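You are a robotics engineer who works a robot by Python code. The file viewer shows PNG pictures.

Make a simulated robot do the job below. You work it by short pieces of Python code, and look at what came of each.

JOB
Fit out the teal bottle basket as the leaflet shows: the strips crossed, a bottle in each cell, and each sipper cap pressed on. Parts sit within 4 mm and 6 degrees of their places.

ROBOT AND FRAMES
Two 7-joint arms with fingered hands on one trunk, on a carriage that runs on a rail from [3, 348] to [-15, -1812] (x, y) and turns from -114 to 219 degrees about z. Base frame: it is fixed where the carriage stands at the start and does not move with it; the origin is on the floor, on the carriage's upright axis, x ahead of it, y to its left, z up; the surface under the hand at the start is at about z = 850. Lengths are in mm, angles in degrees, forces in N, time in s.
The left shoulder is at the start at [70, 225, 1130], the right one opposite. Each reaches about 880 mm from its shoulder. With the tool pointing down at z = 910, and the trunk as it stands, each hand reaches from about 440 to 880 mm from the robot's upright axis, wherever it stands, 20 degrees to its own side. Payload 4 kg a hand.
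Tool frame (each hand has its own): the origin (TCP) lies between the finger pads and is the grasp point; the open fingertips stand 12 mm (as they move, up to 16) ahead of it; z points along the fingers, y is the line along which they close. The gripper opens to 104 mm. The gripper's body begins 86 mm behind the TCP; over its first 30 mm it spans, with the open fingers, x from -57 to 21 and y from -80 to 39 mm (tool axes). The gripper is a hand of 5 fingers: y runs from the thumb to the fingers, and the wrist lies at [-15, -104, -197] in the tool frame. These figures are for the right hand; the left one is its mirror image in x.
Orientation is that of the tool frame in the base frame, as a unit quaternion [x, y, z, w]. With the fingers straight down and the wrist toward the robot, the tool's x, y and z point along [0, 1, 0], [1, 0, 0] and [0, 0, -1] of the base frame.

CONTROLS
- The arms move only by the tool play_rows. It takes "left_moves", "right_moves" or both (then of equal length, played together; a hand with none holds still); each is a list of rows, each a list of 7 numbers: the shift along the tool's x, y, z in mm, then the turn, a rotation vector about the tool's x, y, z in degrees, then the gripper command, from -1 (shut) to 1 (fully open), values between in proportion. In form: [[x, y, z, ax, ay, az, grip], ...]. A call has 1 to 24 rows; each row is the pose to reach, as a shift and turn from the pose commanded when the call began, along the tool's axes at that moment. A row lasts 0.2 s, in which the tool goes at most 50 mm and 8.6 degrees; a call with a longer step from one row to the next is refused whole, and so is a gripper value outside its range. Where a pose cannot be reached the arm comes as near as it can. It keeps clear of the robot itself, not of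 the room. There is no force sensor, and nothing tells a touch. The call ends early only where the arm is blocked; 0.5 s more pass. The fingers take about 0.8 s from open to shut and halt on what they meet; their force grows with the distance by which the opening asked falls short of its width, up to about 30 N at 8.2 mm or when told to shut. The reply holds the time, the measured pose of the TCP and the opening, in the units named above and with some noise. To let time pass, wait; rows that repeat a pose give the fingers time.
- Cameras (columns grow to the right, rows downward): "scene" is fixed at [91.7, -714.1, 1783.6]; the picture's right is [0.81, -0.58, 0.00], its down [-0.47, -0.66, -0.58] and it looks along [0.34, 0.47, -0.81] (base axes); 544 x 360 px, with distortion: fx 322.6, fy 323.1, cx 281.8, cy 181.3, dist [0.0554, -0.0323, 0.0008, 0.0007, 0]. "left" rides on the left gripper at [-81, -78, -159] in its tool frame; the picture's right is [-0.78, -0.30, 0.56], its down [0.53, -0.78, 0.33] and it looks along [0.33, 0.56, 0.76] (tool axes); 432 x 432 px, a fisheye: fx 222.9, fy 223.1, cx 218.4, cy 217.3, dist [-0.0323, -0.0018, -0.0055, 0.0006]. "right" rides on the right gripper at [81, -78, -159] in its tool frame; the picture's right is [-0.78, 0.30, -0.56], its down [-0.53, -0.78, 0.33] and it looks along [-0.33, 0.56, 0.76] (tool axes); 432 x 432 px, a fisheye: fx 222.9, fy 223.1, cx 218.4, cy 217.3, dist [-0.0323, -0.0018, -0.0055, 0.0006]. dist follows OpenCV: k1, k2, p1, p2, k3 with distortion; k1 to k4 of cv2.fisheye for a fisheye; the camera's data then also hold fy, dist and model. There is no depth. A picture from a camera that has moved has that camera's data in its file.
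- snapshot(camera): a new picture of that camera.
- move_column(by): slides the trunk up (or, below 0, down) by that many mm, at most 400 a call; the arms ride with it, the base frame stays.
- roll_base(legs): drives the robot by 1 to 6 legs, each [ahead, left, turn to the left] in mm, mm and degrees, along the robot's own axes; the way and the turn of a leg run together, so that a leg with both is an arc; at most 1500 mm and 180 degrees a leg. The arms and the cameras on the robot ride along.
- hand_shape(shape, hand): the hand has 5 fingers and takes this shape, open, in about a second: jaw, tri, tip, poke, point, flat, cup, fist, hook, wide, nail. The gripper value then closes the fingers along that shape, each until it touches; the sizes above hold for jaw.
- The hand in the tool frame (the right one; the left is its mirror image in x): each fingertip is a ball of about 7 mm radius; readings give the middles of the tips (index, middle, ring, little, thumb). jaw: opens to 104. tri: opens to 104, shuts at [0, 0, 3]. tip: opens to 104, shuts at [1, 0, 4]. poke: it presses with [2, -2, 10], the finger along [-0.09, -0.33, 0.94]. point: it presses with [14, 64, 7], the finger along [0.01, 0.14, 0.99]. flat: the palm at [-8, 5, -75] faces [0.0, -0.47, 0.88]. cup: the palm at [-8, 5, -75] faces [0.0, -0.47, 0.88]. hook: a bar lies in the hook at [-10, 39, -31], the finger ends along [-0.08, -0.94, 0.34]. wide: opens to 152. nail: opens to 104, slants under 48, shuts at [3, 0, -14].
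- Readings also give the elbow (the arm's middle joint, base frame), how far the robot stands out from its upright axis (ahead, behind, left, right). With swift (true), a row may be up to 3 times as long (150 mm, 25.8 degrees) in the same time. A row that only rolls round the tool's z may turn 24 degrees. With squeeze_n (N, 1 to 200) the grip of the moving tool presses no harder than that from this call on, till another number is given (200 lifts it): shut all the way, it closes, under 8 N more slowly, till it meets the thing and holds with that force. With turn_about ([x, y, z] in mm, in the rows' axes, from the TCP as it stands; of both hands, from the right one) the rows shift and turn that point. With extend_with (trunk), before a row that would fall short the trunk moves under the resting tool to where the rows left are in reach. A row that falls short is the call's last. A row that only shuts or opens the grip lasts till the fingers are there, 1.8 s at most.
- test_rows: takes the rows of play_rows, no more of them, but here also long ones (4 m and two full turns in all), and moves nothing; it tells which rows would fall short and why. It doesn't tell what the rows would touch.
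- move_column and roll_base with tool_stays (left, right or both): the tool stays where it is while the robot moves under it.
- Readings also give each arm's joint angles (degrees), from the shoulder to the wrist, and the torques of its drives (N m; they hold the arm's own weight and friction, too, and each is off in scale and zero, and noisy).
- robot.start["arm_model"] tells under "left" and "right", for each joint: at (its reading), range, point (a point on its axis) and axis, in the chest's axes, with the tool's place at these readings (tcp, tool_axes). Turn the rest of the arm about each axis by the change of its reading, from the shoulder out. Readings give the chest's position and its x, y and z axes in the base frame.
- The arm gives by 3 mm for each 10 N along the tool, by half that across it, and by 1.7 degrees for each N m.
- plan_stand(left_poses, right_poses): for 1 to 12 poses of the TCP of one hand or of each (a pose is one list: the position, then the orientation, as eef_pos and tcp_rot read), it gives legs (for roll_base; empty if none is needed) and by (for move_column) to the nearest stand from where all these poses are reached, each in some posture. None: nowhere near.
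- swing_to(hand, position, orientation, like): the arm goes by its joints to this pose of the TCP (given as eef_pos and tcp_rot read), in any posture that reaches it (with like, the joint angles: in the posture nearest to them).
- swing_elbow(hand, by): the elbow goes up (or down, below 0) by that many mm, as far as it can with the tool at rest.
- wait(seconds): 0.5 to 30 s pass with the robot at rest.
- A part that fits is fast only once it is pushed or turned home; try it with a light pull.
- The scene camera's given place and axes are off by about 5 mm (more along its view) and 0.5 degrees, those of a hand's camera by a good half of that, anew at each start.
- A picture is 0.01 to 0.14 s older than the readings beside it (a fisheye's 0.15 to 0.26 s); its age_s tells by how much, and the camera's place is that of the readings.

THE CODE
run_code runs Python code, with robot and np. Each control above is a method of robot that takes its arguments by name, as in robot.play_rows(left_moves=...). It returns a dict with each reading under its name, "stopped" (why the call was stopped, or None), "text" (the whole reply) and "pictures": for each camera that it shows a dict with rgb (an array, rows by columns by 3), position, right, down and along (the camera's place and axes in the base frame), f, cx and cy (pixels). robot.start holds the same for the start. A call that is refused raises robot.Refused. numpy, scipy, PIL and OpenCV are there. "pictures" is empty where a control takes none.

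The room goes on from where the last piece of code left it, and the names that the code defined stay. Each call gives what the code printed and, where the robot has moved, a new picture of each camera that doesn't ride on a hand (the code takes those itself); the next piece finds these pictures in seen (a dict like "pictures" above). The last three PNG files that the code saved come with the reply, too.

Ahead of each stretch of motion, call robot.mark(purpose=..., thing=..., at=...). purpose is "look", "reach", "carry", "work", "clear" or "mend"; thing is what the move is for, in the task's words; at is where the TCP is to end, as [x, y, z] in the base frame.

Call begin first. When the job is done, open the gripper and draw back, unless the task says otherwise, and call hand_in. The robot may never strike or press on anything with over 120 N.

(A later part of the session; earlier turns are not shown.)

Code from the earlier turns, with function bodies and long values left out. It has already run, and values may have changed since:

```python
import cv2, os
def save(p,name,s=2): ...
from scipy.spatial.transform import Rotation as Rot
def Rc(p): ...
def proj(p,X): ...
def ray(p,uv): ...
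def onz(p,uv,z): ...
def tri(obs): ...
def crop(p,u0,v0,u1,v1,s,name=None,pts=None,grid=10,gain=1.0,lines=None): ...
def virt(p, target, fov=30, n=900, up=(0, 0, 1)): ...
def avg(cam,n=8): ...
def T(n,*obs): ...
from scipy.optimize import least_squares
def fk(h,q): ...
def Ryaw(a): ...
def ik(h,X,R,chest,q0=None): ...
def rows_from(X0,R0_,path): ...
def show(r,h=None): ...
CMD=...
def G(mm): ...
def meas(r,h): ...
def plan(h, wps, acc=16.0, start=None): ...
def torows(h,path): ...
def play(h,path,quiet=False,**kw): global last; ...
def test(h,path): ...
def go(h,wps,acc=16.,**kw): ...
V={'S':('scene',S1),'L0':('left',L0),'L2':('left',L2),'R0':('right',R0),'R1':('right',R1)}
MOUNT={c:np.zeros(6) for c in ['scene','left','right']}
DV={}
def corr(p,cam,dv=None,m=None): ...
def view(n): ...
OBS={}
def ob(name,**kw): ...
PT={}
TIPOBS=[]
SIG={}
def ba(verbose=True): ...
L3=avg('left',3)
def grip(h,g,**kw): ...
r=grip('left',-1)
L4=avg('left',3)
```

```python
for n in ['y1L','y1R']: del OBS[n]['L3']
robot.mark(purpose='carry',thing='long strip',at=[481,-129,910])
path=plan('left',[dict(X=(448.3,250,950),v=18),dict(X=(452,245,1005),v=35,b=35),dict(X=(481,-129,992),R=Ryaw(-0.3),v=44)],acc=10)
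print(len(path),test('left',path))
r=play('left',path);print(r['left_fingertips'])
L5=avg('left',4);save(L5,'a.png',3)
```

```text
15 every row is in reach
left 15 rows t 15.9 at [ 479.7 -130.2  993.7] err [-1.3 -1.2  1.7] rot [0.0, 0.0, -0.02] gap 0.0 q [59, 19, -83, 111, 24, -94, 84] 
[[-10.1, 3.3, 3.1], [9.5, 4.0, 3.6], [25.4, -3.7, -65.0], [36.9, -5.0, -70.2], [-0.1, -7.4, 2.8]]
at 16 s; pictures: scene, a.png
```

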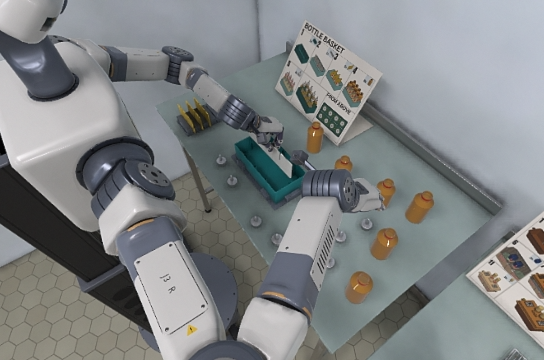

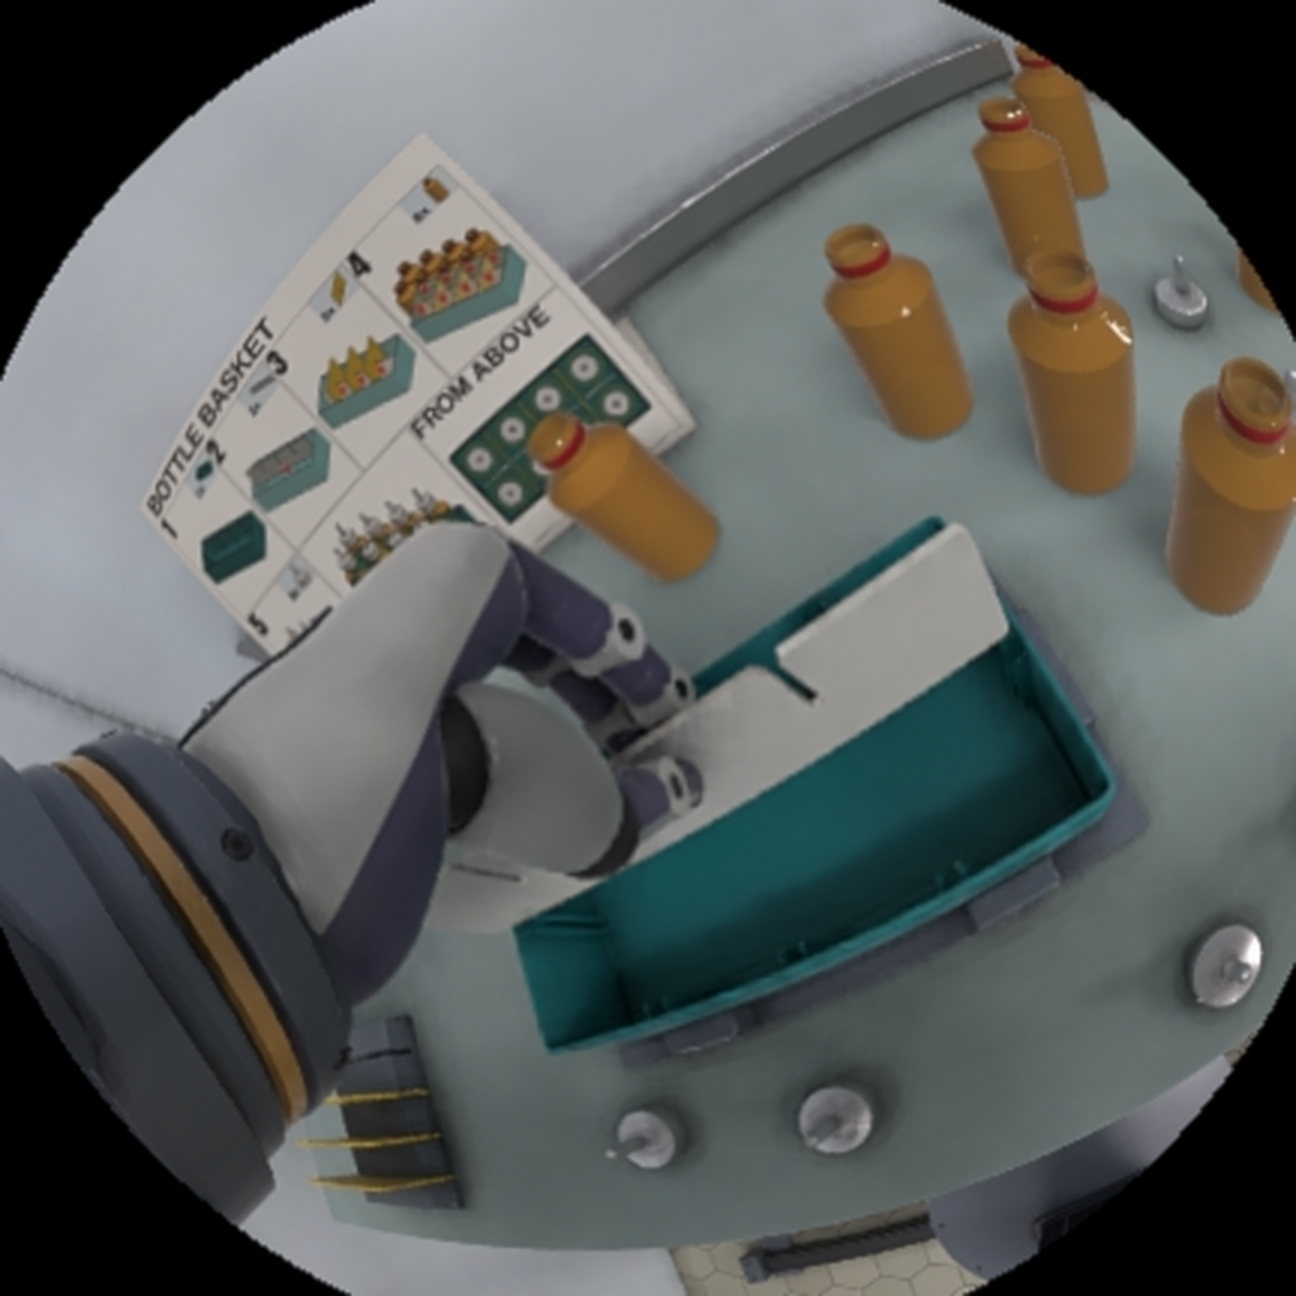

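```python
crop(L5,240,160,385,305,9,'a.png',gain=1.7)
crop(L5,135,270,290,365,9,'b.png',gain=1.7)
R2=avg('right',4);S2=avg('scene',6)
crop(R2,0,70,100,245,8,'c.png',gain=1.6)
```

```text
at 16 s; pictures: a.png, b.png, c.png
```

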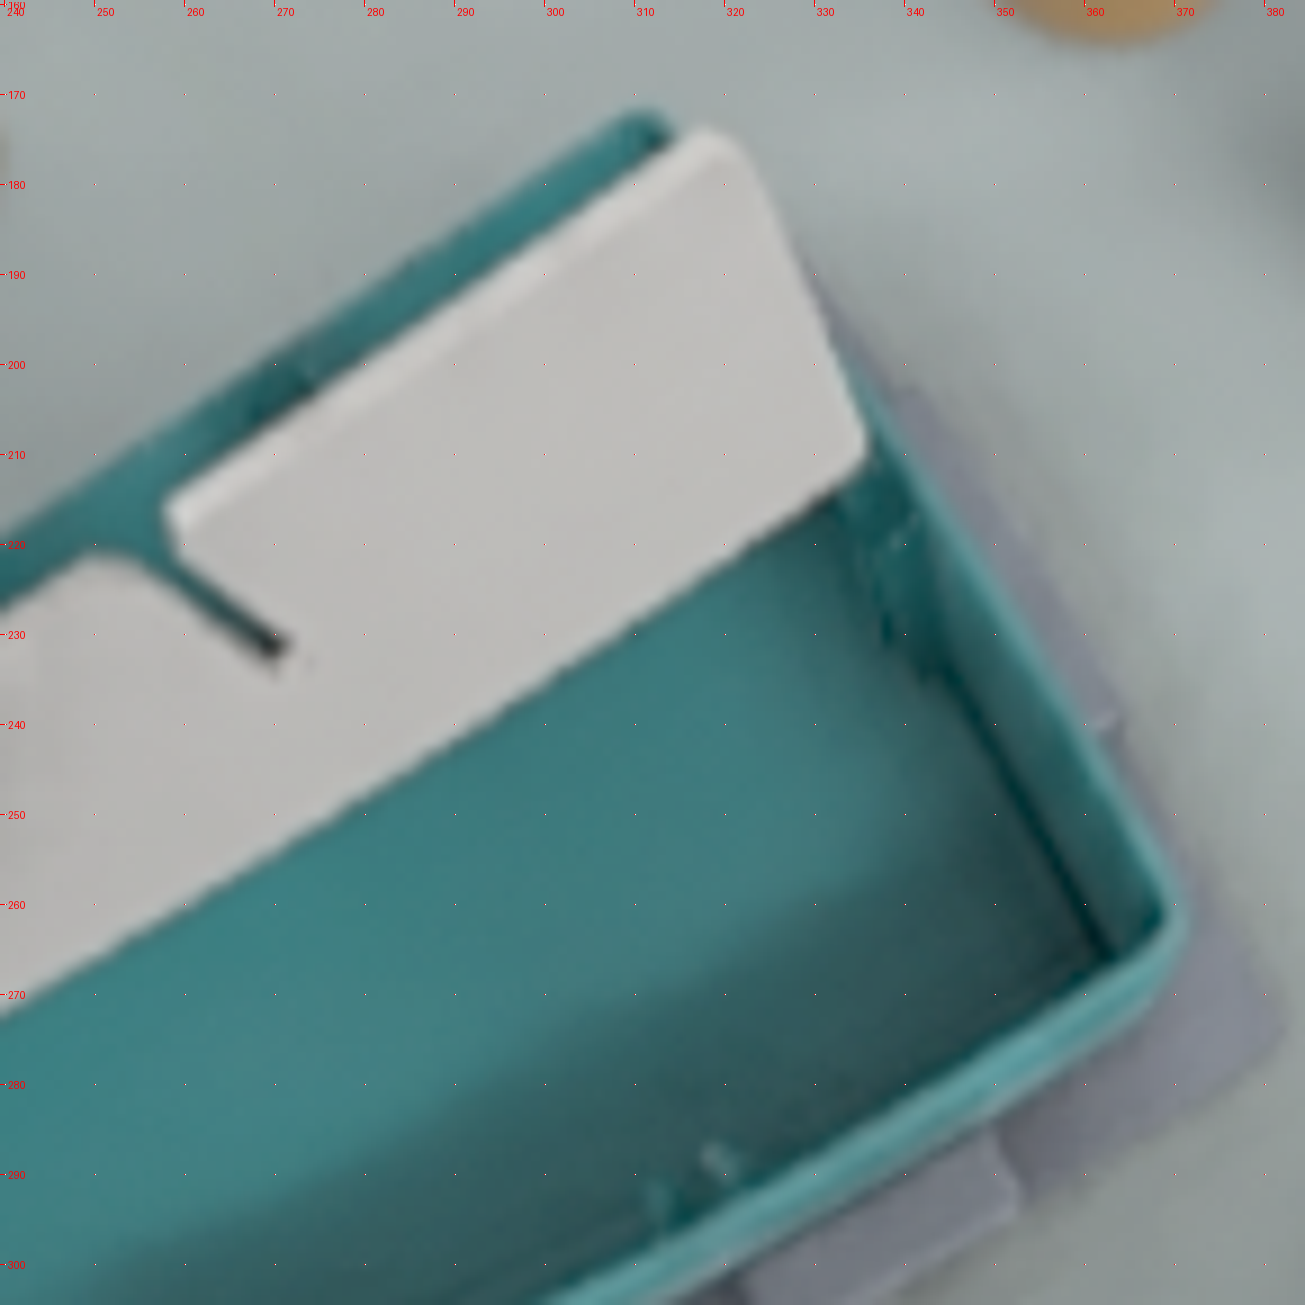

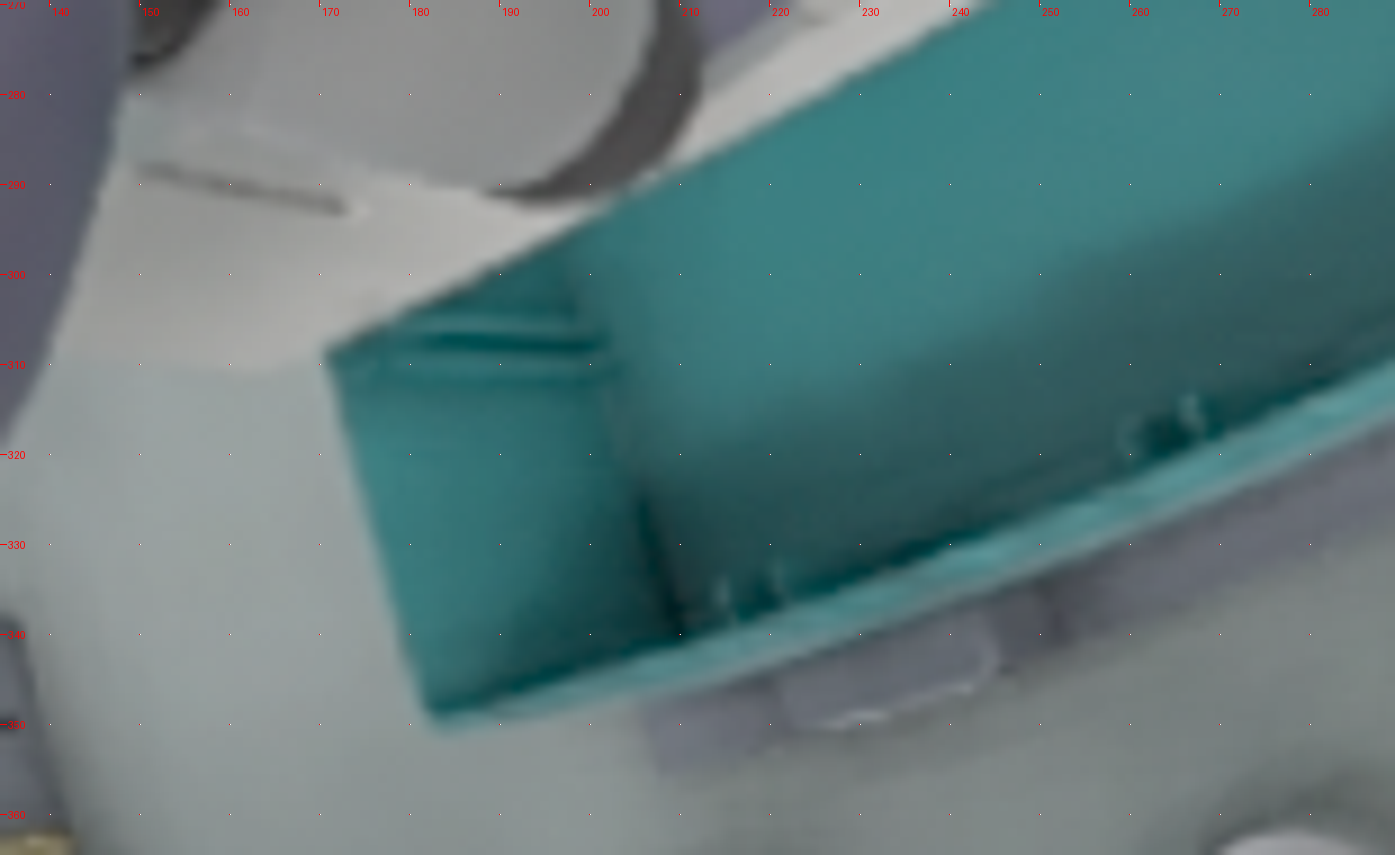

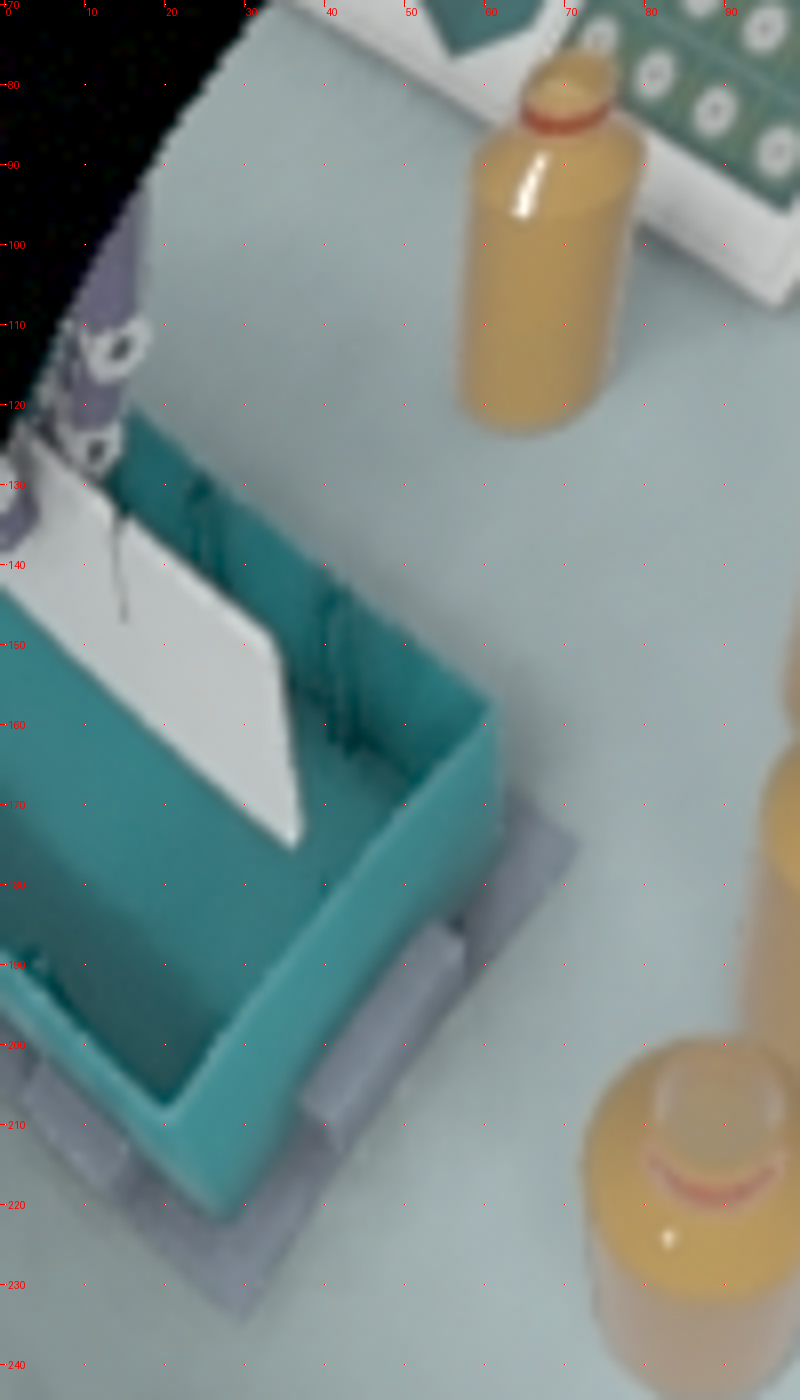

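```python
from scipy.ndimage import map_coordinates, gaussian_filter1d
V['L5']=('left',L5);V['R1']=('right',R2);V['S2']=('scene',S2)
ob('kFR',L5=(311,171),R1=(61.3,157.3));ob('kNR',L5=(371.7,263),R1=(19.8,209.3));ob('kNL',L5=(182.3,350.8))
ob('pNR',L5=(382.5,274),R1=(29.3,234.6));ob('pFR',R1=(72,175));ob('pNL',L5=(206.5,355.5))
ob('b1',R1=(70.8,79.7));ob('b4',R1=(89.5,207.5))
for n in ['kFR']: PT.pop(n,None)
crop(L5,130,30,250,190,8,'a.png');crop(L5,265,5,432,175,7,'b.png');crop(R2,50,0,250,200,6,'c.png')
```

```text
at 16 s; pictures: a.png, b.png, c.png
```

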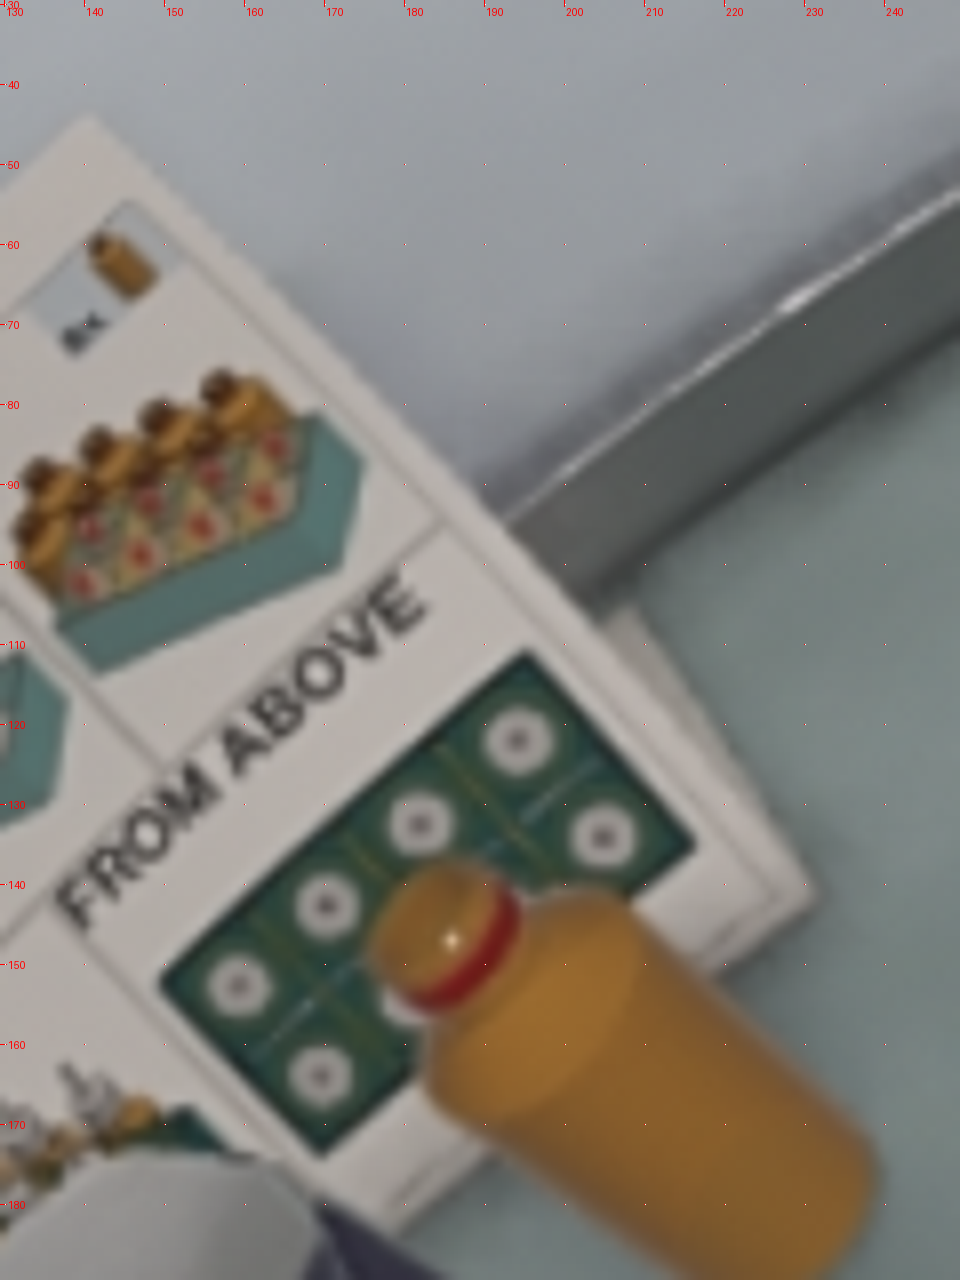

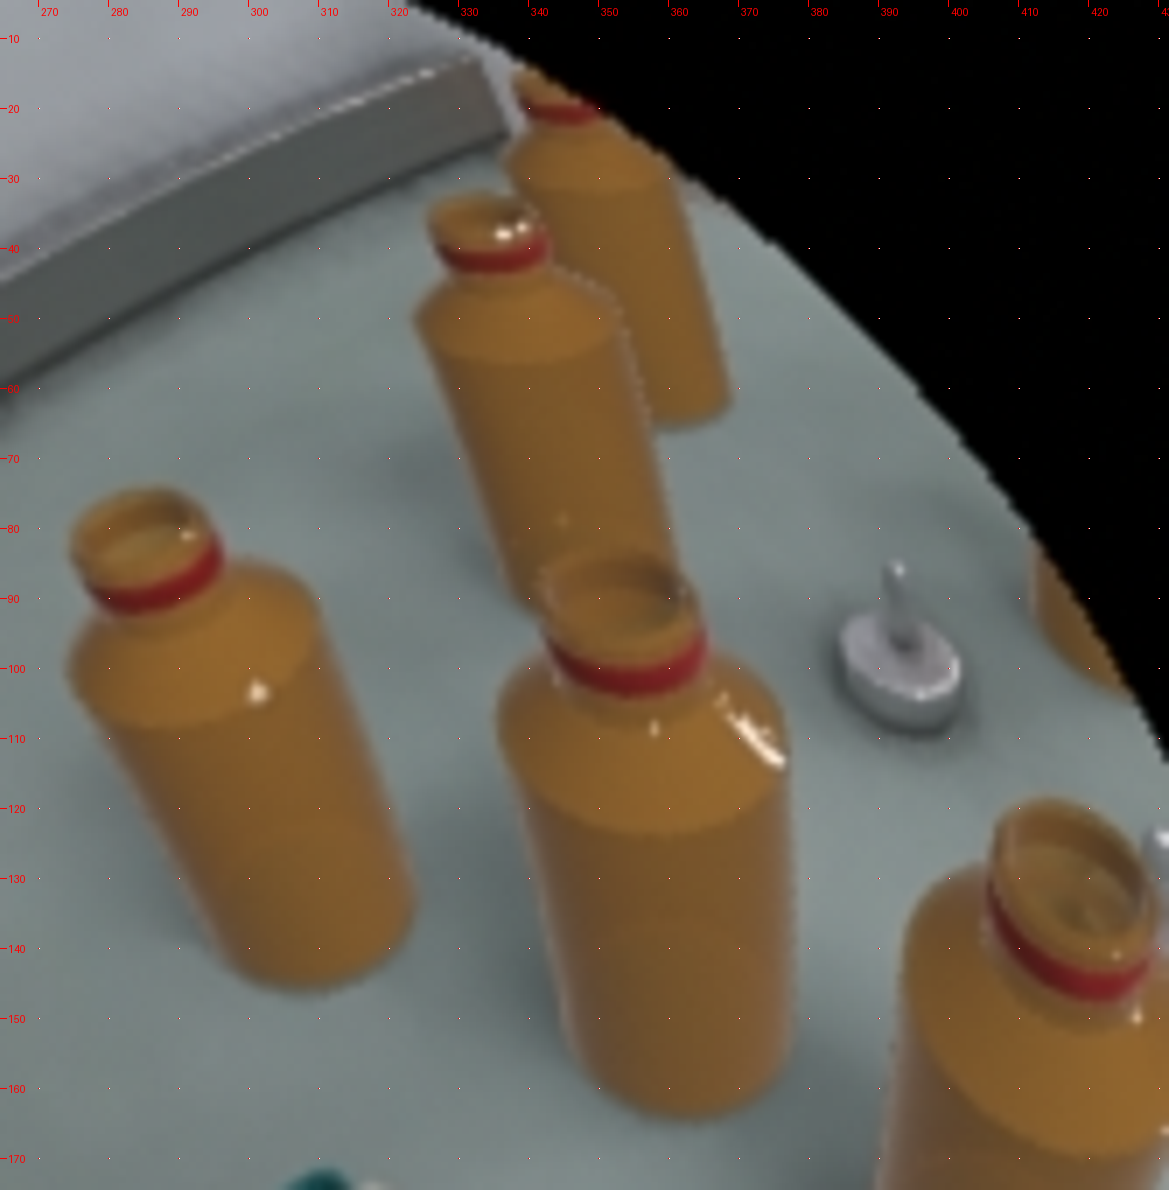

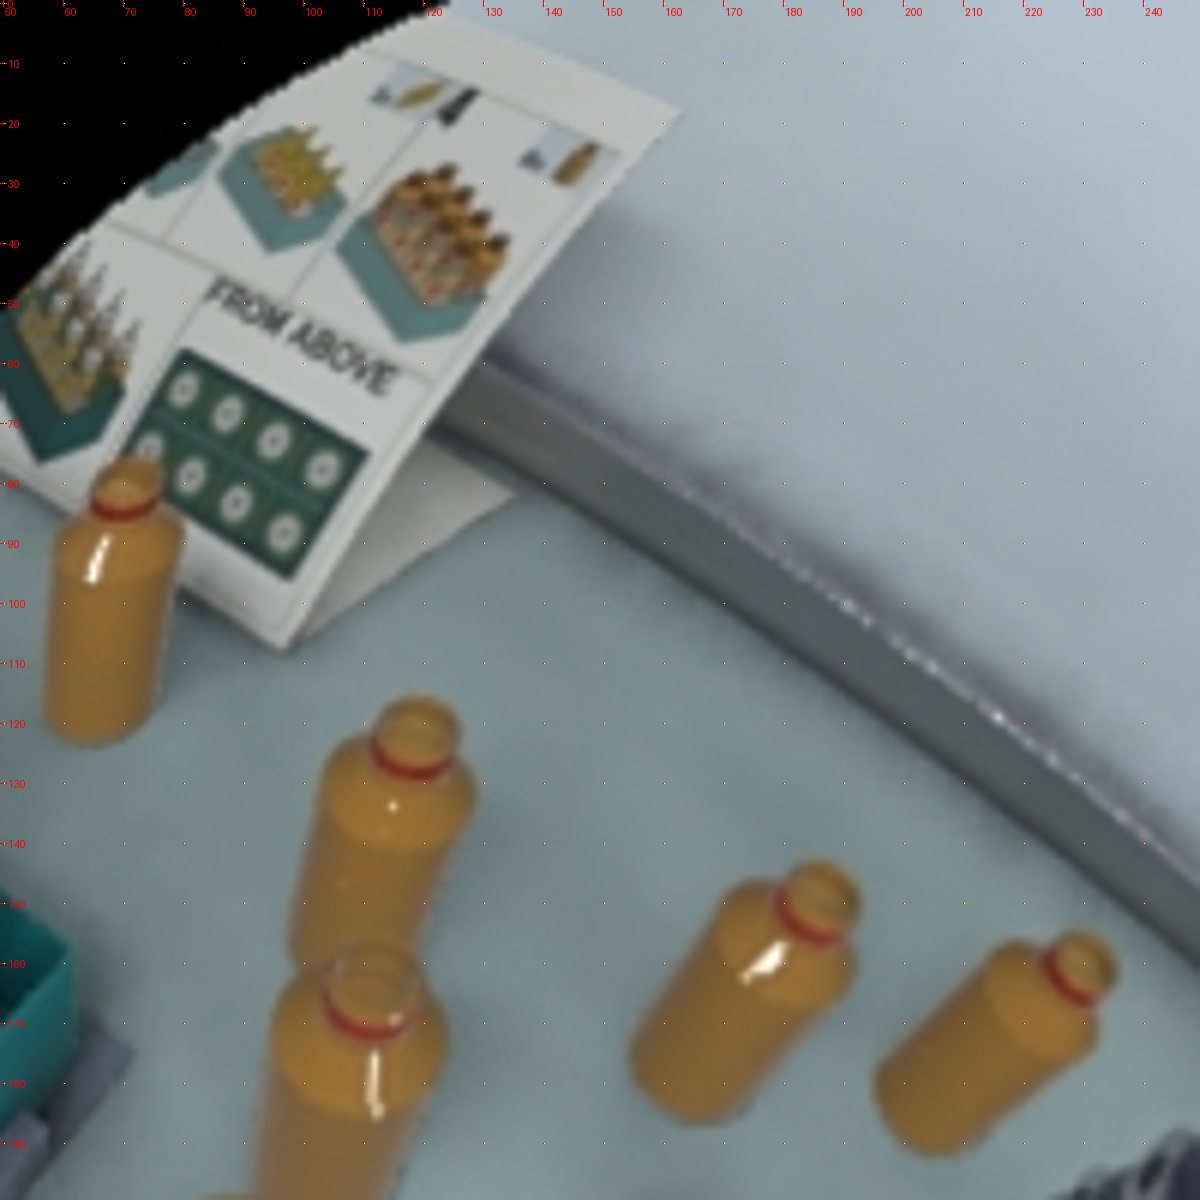

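```python
ob('fa1',L5=(159.3,152.7),R1=(79.9,64.2));ob('fa2',L5=(194.3,122),R1=(103.1,77.4));ob('fa3',L5=(169.6,163.9));ob('fa4',L5=(204.9,134),R1=(96.6,88.3))
ob('lTR',L5=(140.6,43.5),R1=(163.3,17.8),L0=(274.8,27.2))
ob('b2',L5=(284.3,81),R1=(119.2,121));ob('b3',L5=(352.3,89.6));ob('b4',L5=(416.7,129));ob('b5',R1=(186.5,149))
ba(False)
A=np.array([PT[n] for n in ['fa1','fa2','fa3','fa4','lTL','lTR','lX']]);c0=A.mean(0);nn=np.linalg.svd(A-c0)[2][2]
eu=np.cross(nn,[0,0,1]);eu/=np.linalg.norm(eu)
if eu[1]>0: eu=-eu
ev=np.cross(nn,eu);ev=-ev if ev[2]>0 else ev
O=PT['lTL']-((PT['lTL']-c0)@nn)*nn
def rect(p,W=440,H=320):
    u,v=np.meshgrid(np.arange(W),np.arange(H));X=O+u.reshape(-1,1)*eu+v.reshape(-1,1)*ev
    m=proj(p,X).astype(np.float32).reshape(H,W,2);return cv2.remap(p['rgb'],m[...,0],m[...,1],cv2.INTER_CUBIC)
def leaf_match(vn,ref='L0'):
    a=cv2.GaussianBlur(rect(view(ref)).astype(np.float32),(0,0),1.5);b=cv2.GaussianBlur(rect(view(vn)).astype(np.float32),(0,0),1.5);n=0
    for (u,v) in [(60,30),(130,30),(190,32),(55,115),(160,115),(265,120),(370,120),(110,55),(215,55),(320,55),(190,240),(150,215),(300,190),(370,190),(300,250),(380,255),(60,250)]:
        h=24;t=a[v-h:v+h+1,u-h:u+h+1];s=5
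        if v-h-s<0: continue
        m=cv2.matchTemplate(b[v-h-s:v+h+s+1,u-h-s:u+h+s+1],t,cv2.TM_CCOEFF_NORMED);j,i=np.unravel_index(m.argmax(),m.shape)
        if m.max()<0.93 or i in(0,2*s) or j in(0,2*s): continue
        di=i-s+.5*(m[j,i-1]-m[j,i+1])/(m[j,i-1]-2*m[j,i]+m[j,i+1]);dj=j-s+.5*(m[j-1,i]-m[j+1,i])/(m[j-1,i]-2*m[j,i]+m[j+1,i])
        nm='_l%d_%d'%(u,v);SIG[nm]=0.3
        if nm not in OBS: ob(nm,**{ref:proj(view(ref),O+u*eu+v*ev)[0]})
        d=np.linalg.lstsq(np.c_[eu,ev,-ray(view(ref),OBS[nm][ref])[0]],view(ref)['position']-(O+u*eu+v*ev),rcond=None)[0]
        ob(nm,**{vn:proj(view(vn),O+(u+di+d[0])*eu+(v+dj+d[1])*ev)[0]});n+=1
    return n
print([(v,leaf_match(v)) for v in ['S','L2','L5','R0','R1']])
ba(False)
for n in PT:
    if n[0] in 'kprb': print(n,PT[n])
```

```text
scene [2.35, 1.77, -0.98, 0.19, 0.37, 0.19] [3.26, 3.17, 3.54, 0.16, 0.17, 0.15]
left [0.52, 3.56, 0.28, 0.1, -0.1, 0.09] [0.84, 0.8, 1.77, 0.15, 0.16, 0.13]
right [-2.05, -1.6, 4.93, 0.11, 0.18, 0.18] [1.13, 0.95, 1.94, 0.19, 0.22, 0.13]
S 29 rms 0.28 []
L0 30 rms 0.29 []
L2 25 rms 0.24 []
R0 18 rms 0.29 []
R1 12 rms 0.21 []
L3 10 rms 0.3 []
L5 13 rms 0.21 []
[('S', 16), ('L2', 12), ('L5', 12), ('R0', 11), ('R1', 7)]
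scene [3.11, 1.2, -1.79, 0.14, 0.35, 0.24] [2.91, 2.75, 2.54, 0.14, 0.15, 0.13]
left [0.03, 3.85, 0.96, 0.18, -0.0, 0.11] [0.74, 0.75, 1.62, 0.14, 0.13, 0.12]
right [-1.81, -1.24, 5.48, 0.19, 0.14, 0.2] [0.96, 0.86, 1.8, 0.17, 0.18, 0.1]
S 45 rms 0.23 []
L0 46 rms 0.24 []
L2 37 rms 0.21 []
R0 29 rms 0.22 []
R1 19 rms 0.16 []
L3 10 rms 0.31 []
L5 25 rms 0.16 []
kFL [548.6  17.2 920.4]
kNL [418.6  17.3 919.8]
kNR [ 416.5 -239.9  923.8]
rib1t [545.1 -46.8 916.7]
rib2t [ 544.6 -111.6  917.9]
rib3t [ 543.8 -175.6  919.2]
pFR [ 562.3 -256.5  847.3]
pNL [403.6  35.4 847.6]
pNR [ 400.6 -256.6  849.7]
pFL [565.7  33.1 845.5]
b1 [ 683.6 -115.8  970. ]
b2 [ 657.6 -294.4  971.1]
b3 [ 569.6 -343.2  972.6]
b4 [ 480.3 -359.4  971.6]
b5 [ 704.  -441.6  968.6]
b8 [ 430.1 -611.   971.6]
kFR [ 543.9 -240.6  924. ]
at 16 s; pictures: none, as the robot has not moved
```

```python
def detect(p,uv,nrm,rng=3.0,chan=None,pol=0,thr=3.0):
    img=p['rgb'].astype(np.float32);ts=np.arange(-rng-1.5,rng+1.51,0.25);tg=np.c_[-nrm[:,1],nrm[:,0]]
    prof=0
    for o in(-1,0,1):
        Q=uv[:,None,:]+ts[None,:,None]*nrm[:,None,:]+o*tg[:,None,:]
        prof=prof+np.stack([map_coordinates(img[...,c],[Q[...,1],Q[...,0]],order=1,mode='nearest') for c in range(3)],-1)/3
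    g=gaussian_filter1d(prof,2.0,axis=1,order=1)*4
    if chan is None: m=np.linalg.norm(g,axis=2)
    else:
        m=g@np.array(chan,float); m=np.abs(m) if pol==0 else m*pol
    m[:,:6]=-1e9;m[:,-6:]=-1e9
    k=m.argmax(1);i=np.arange(len(k));a,b,c=m[i,k-1],m[i,k],m[i,k+1]
    ok=(a>-1e8)&(c>-1e8)&(b>thr)
    d=np.where(ok,0.5*(a-c)/np.minimum(a-2*b+c,-1e-6),0)
    t=ts[k]+0.25*d
    H,W=img.shape[:2];ok&=(uv[:,0]>3)&(uv[:,0]<W-4)&(uv[:,1]>3)&(uv[:,1]<H-4)
    if p['model']=='fisheye': ok&=np.hypot(uv[:,0]-p['cx'],uv[:,1]-p['cy'])<228
    return uv+t[:,None]*nrm,ok
def seg(a,b,n=14,t0=.06,t1=.94):
    t=np.linspace(t0,t1,n)[:,None];a=np.array(a,float);b=np.array(b,float);return a+(b-a)*t,np.tile((b-a)/np.linalg.norm(b-a),(n,1))
def edge_obs(p,X,Tg,**kw):
    uv=proj(p,X);t=proj(p,X+Tg*0.5)-uv;t/=np.linalg.norm(t,axis=1)[:,None];nrm=np.c_[-t[:,1],t[:,0]]
    q,ok=detect(p,uv,nrm,**kw);return q,nrm,ok
def Rz(a): return Rot.from_euler('z',a,degrees=True).as_matrix()
# basket: x,y,yaw,ztop,W,L,H,wall
BK=np.array([481.8,-111.5,-0.7,922,129.5,257.5,68,2.5])
def bk(B,P): return np.array(P,float)@Rz(B[2]).T+[B[0],B[1],B[3]]
def bedge(B,name):
    w,l,H,t=B[4]/2,B[5]/2,B[6],B[7]
    kind,side=name.split('_')
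    if kind=='in': w-=t;l-=t
    z=-H if kind=='bot' else 0
    c={'FL':(w,l),'FR':(w,-l),'NL':(-w,l),'NR':(-w,-l)}
    if kind=='v': return bk(B,[c[side]+(0,),c[side]+(-H,)])
    a,b={'F':('FL','FR'),'N':('NL','NR'),'L':('NL','FL'),'R':('NR','FR')}[side]
    return bk(B,[c[a]+(z,),c[b]+(z,)])
BE=[('L0','top_F',.03,.95),('L0','top_L',.05,.95),('L0','top_N',.03,.5),('L0','in_N',.3,.45),
    ('R0','top_F',.03,.97),('R0','top_L',.5,.95),('R0','in_N',.55,.7),('R0','in_N',.8,.97),('R0','in_R',.05,.4),('R0','in_R',.6,.95),('R0','bot_R',.05,.25),('R0','bot_R',.75,.95),
    ('S','top_F',.03,.55),('S','top_L',.05,.95),('S','v_NL',.1,.8),
    ('L2','top_F',.02,.33),('L2','v_FL',.08,.8),
    ('L5','top_F',.62,.97),('L5','top_L',.05,.42),('L5','top_R',.05,.48),('L5','in_N',.03,.2),('L5','in_N',.3,.45),('L5','in_N',.55,.7),('L5','in_N',.8,.97),('L5','v_NL',.08,.8),
    ('R1','top_F',.4,.97),('R1','v_FR',.1,.8),('R1','in_N',.82,.97),('R1','in_R',.05,.4),('R1','in_R',.6,.95)]
EXTRA={}  # name -> [params, prior mean, prior sigma, list of (view, func(params,cam)->(X,T), detect kw)]
EXTRA['bk']=[BK,BK.copy(),np.array([20,20,5,20,5,5,10,1.]),[(v,(lambda B,p,e=e,a=a,b=b:seg(*bedge(B,e),n=max(3,int((b-a)*20)),t0=a,t1=b)),dict(chan=None if e.startswith('in') else (-1,.5,.5),thr=2.5)) for v,e,a,b in BE]]
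def ba2(rngs=(3,1.5),only=None,fixcam=False,sig=0.5):
    names=[] if fixcam else [n for n in OBS if len(OBS[n])>=2];vs=[] if fixcam else [v for v in V if V[v][0]!='scene'];cams=[] if fixcam else ['scene','left','right']
    ex=only or list(EXTRA)
    idx={v:([i for i,n in enumerate(names) if v in OBS[n]]) for v in V}
    uvs={v:np.array([OBS[names[i]][v] for i in idx[v]]) for v in V}
    sg={v:np.array([SIG.get(names[i],0.6) for i in idx[v]])[:,None] for v in V}
    for rg in rngs:
        parts=[MOUNT[c] for c in cams]+[DV.get(v,np.zeros(6)) for v in vs]+[PT[n] if n in PT else tri([(view(k),uv) for k,uv in OBS[n].items()])[0] for n in names]+[EXTRA[e][0] for e in ex]
        off=np.r_[0,np.cumsum([len(a) for a in parts])];x0=np.concatenate(parts);nb=len(cams)+len(vs);ne=nb+len(names)
        E=[];VW={v:view(v) for v in V}
        for k,e in enumerate(ex):
            for v,fn,kw in EXTRA[e][3]:
                X,Tg=fn(EXTRA[e][0],VW[v]);q,nrm,ok=edge_obs(VW[v],X,Tg,rng=rg,**kw)
                if ok.any(): E.append((k,v,fn,q[ok],nrm[ok],ok))
        def f(x,det=False):
            g=lambda i:x[off[i]:off[i+1]]
            out=[];D={}
            if fixcam: W=VW
            else:
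                m={c:g(i) for i,c in enumerate(cams)};dv={v:g(3+i) for i,v in enumerate(vs)};X=x[off[nb]:off[ne]].reshape(-1,3)
                out=[m['scene']/[4,4,7,.4,.4,.4],m['left']/[2.5,2.5,3,.3,.3,.3],m['right']/[2.5,2.5,3,.3,.3,.3]]+[dv[v]/[.5,.5,.5,.08,.08,.08] for v in vs]
                W={v:corr(V[v][1],V[v][0],dv.get(v),m[V[v][0]]) for v in V}
                for v in V:
                    if idx[v]: out.append(((proj(W[v],X[idx[v]])-uvs[v])/sg[v]).ravel())
                for cam,p,Xw,uv in TIPOBS: out.append(((proj(corr(p,cam,None,m[cam]),Xw)-uv)/1.0).ravel())
            for k,e in enumerate(ex): out.append((g(ne+k)-EXTRA[e][1])/EXTRA[e][2])
            for j,(k,v,fn,q,nrm,ok) in enumerate(E):
                r=((proj(W[v],fn(g(ne+k),W[v])[0][ok])-q)*nrm).sum(1);D[j]=r;out.append(r/sig)
            return D if det else np.concatenate(out)
        s=least_squares(f,x0,loss='soft_l1',f_scale=1.5,max_nfev=12,x_scale='jac');x=s.x;g=lambda i:x[off[i]:off[i+1]].copy()
        sd=np.sqrt(np.diag(np.linalg.inv(s.jac.T@s.jac)))
        for i,c in enumerate(cams): MOUNT[c]=g(i)
        for i,v in enumerate(vs): DV[v]=g(3+i)
        for i,n in enumerate(names): PT[n]=g(nb+i)
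        for k,e in enumerate(ex): EXTRA[e][0]=g(ne+k)
    for i,c in enumerate(cams): print(c,MOUNT[c].round(2).tolist(),sd[6*i:6*i+6].round(2).tolist())
    D=f(x,True)
    for k,e in enumerate(ex):
        print(e,EXTRA[e][0].round(2).tolist(),'sd',sd[off[ne+k]:off[ne+k+1]].round(2).tolist())
        print('    ',' '.join('%s:%d/%.1f/%.1f'%(E[j][1],len(D[j]),D[j].mean(),D[j].std()) for j in D if E[j][0]==k))
import time
t0=time.time();ba2();print(time.time()-t0)
def blines(p,B): return [proj(p,seg(*bedge(B,k+'_'+s),n=20,t0=0,t1=1)[0]) for k in('top',) for s in 'FNLR']
crop(L5,160,160,390,365,6,'a.png',gain=1.6,lines=blines(view('L5'),EXTRA['bk'][0]),grid=0)
```

```text
scene [2.55, 0.46, -4.25, 0.07, 0.32, 0.4] [2.92, 2.64, 2.52, 0.13, 0.15, 0.13]
left [0.4, 3.67, 2.24, 0.1, -0.12, 0.26] [0.74, 0.73, 1.81, 0.13, 0.13, 0.12]
right [-1.21, -1.99, 5.19, 0.01, -0.0, 0.16] [0.94, 0.82, 1.94, 0.16, 0.17, 0.1]
bk [482.35, -110.13, -0.54, 919.02, 130.64, 260.53, 59.46, 2.07] sd [1.47, 0.72, 0.12, 1.92, 0.46, 0.77, 3.33, 0.27]
     L0:17/0.4/0.2 L0:18/0.4/0.1 L0:8/-0.4/0.1 L0:3/0.3/0.1 R0:18/0.0/0.1 R0:8/-0.3/0.1 R0:3/0.1/0.1 R0:3/-0.0/0.1 R0:7/-0.0/0.2 R0:7/0.1/0.2 R0:4/-0.2/0.1 R0:3/0.4/0.3 S:10/0.0/0.1 S:18/-0.1/0.1 S:14/0.2/0.1 L2:5/0.1/0.1 L2:14/0.5/0.2 L5:7/-0.1/0.2 L5:7/-0.1/0.2 L5:8/-0.2/0.1 L5:3/0.1/0.1 L5:3/0.1/0.2 L5:3/-0.1/0.1 L5:3/-0.1/0.1 L5:14/0.0/0.3 R1:11/0.2/0.2 R1:14/-0.5/0.1 R1:3/0.1/0.1 R1:7/-0.2/0.1 R1:7/-0.1/0.1
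11.999587297439575
at 16 s; pictures: a.png
```

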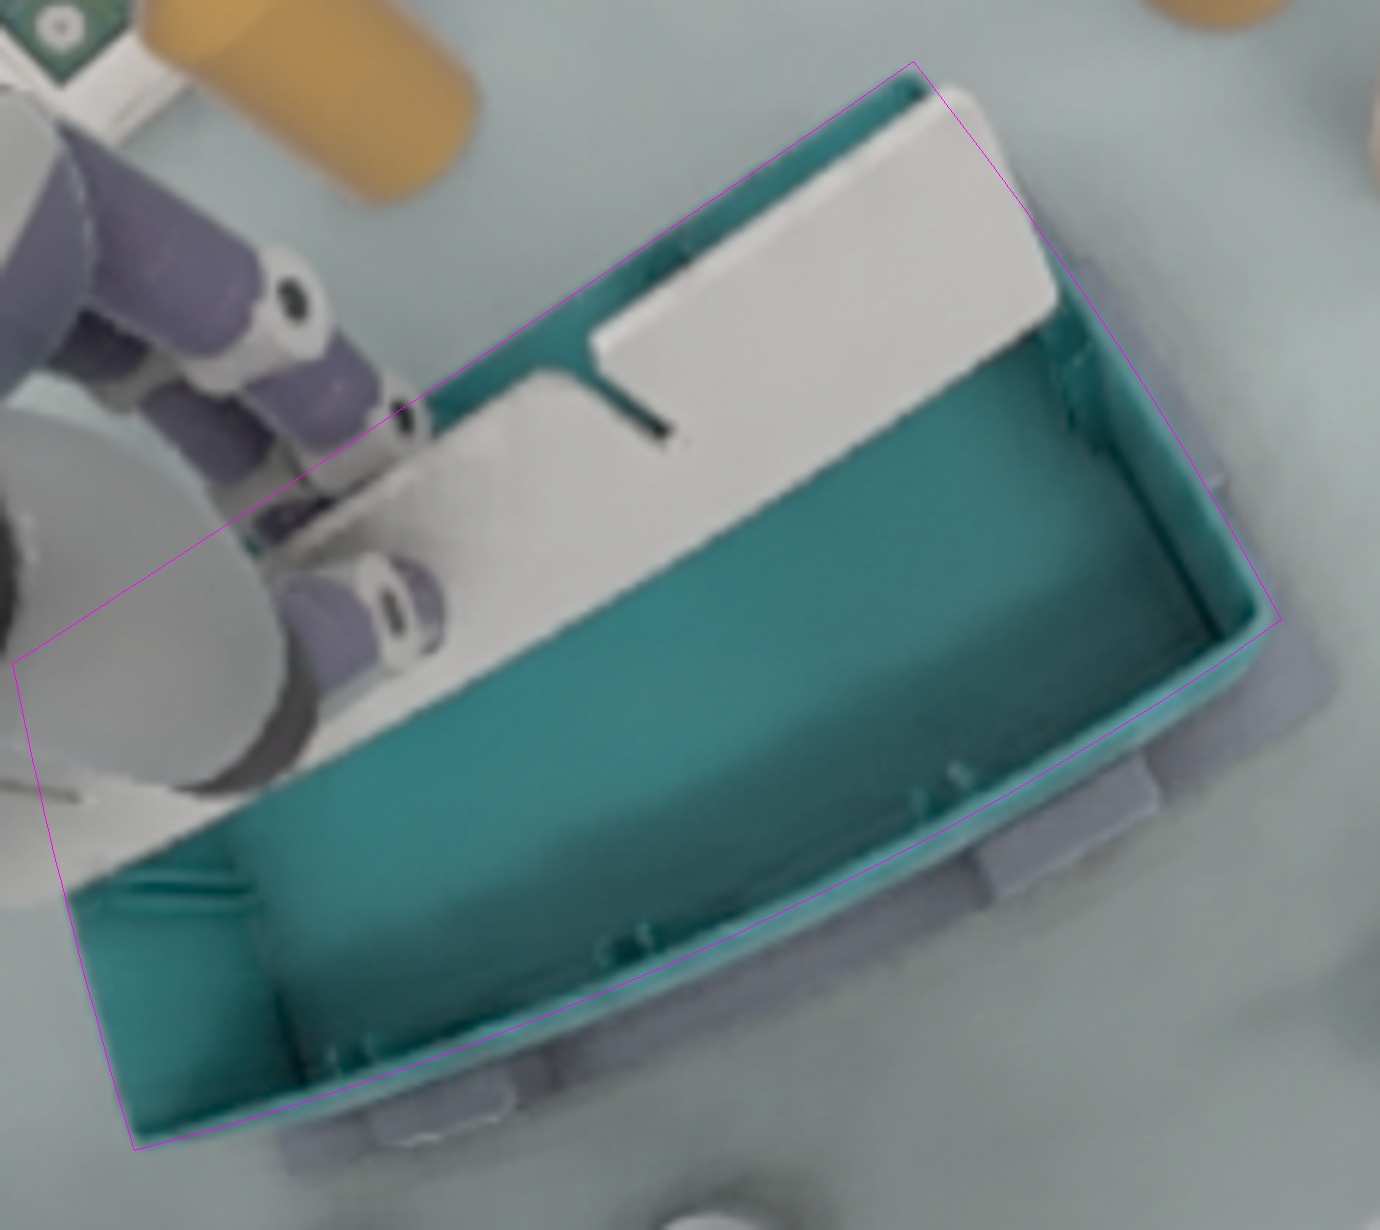

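```python
def sp(Q,P): return np.array(P,float)@Rot.from_rotvec(np.radians(Q[3:6])).as_matrix().T+Q[:3]
def sedge(Q,D,name,a0=None,a1=None):
    L,H,t=D[0]/2,D[1],D[2]/2
    k,s=name.split('_');n=t if s=='F' else -t
    if k in('top','bot'):
        z=0 if k=='top' else -H
        return seg(*sp(Q,[(n,a0,z),(n,a1,z)]),n=max(3,int(abs(a1-a0)/5)),t0=0,t1=1)
    y=L if k=='L' else -L
    return seg(*sp(Q,[(n,y,-a0),(n,y,-a1)]),n=max(3,int(abs(a1-a0)/4)),t0=0,t1=1)
LUM=(.33,.34,.33)
def SE(v,o,name,a0,a1,chan=LUM,do=12): return (v,(lambda Z,p:sedge(Z[o:o+6],Z[do:do+3],name,a0,a1)),dict(chan=chan,thr=2.0))
Z=np.r_[451.5,269,919,0,0,-0.5, 481,-111,1006,0,-4,0, 248,61,4]
es=[SE('L2',0,'top_F',-120,-72),SE('L2',0,'top_F',-55,-8),SE('L2',0,'bot_N',-118,-65),SE('L2',0,'R_N',8,55),SE('L2',0,'L_N',8,50),SE('L2',0,'bot_N',80,115),
    SE('L3',0,'top_F',-120,-72),SE('L3',0,'top_F',-55,-35),SE('L3',0,'bot_N',-118,-65),SE('L3',0,'R_N',12,55),SE('L3',0,'L_N',35,55),SE('L3',0,'bot_N',85,115),
    SE('L5',6,'top_F',-120,-72),SE('L5',6,'top_F',-55,-38),SE('L5',6,'bot_N',-118,10),SE('L5',6,'bot_N',60,95),SE('L5',6,'R_N',12,55),SE('L5',6,'L_N',35,55),
    SE('R1',6,'top_F',-120,-72),SE('R1',6,'bot_N',-118,-55),SE('R1',6,'R_F',6,55),
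    SE('S2',6,'top_F',-120,-72),SE('S2',6,'bot_N',-118,-20),SE('S2',6,'R_F',6,55)]
EXTRA['gs']=[Z,Z.copy(),np.array([20,20,20,3,3,3,20,20,20,8,8,8,5,5,.5]),es]
ba2(rngs=(4,2.5,1.5),only=['gs'],fixcam=True)
def slines(p,Q,D):
    L,H,t=D[0]/2,D[1],D[2]/2;out=[]
    for n in(-t,t):
        c=[(n,-L,0),(n,L,0),(n,L,-H),(n,-L,-H),(n,-L,0)]
        for i in range(4): out.append(proj(p,seg(*sp(Q,c[i:i+2]),n=20,t0=0,t1=1)[0]))
    return out
Z=EXTRA['gs'][0]
crop(L5,130,160,390,365,5,'a.png',gain=1.3,lines=slines(view('L5'),Z[6:12],Z[12:]),grid=0)
crop(R2,0,110,70,220,9,'b.png',gain=1.3,lines=slines(view('R1'),Z[6:12],Z[12:])+blines(view('R1'),EXTRA['bk'][0]),grid=0)
crop(S2,225,115,315,215,10,'c.png',gain=1.3,lines=slines(view('S2'),Z[6:12],Z[12:])+blines(view('S2'),EXTRA['bk'][0]),grid=0)
```

```text
gs [452.66, 271.02, 917.95, 0.7, -0.38, -0.3, 484.95, -106.89, 1002.12, -1.2, 4.06, -0.21, 249.57, 64.75, 3.69] sd [0.44, 0.97, 0.95, 0.41, 0.45, 0.16, 0.49, 0.95, 0.88, 0.35, 0.61, 0.15, 1.72, 1.36, 0.47]
     L2:9/0.2/0.0 L2:9/0.1/0.1 L2:10/0.0/0.1 L2:11/-0.2/0.0 L2:9/0.1/0.2 L2:7/0.0/0.1 L3:9/-0.1/0.0 L3:4/-0.1/0.0 L3:10/-0.0/0.1 L3:10/0.1/0.1 L3:5/-0.0/0.1 L3:6/-0.0/0.0 L5:9/-0.0/0.0 L5:3/0.2/0.2 L5:25/0.0/0.1 L5:7/-0.1/0.1 L5:10/-0.0/0.1 L5:3/-0.2/0.1 R1:9/-0.0/0.0 R1:12/0.0/0.1 R1:12/-0.1/0.2 S2:9/-0.1/0.1 S2:19/-0.1/0.1 S2:12/0.4/0.1
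at 16 s; pictures: a.png, b.png, c.png
```

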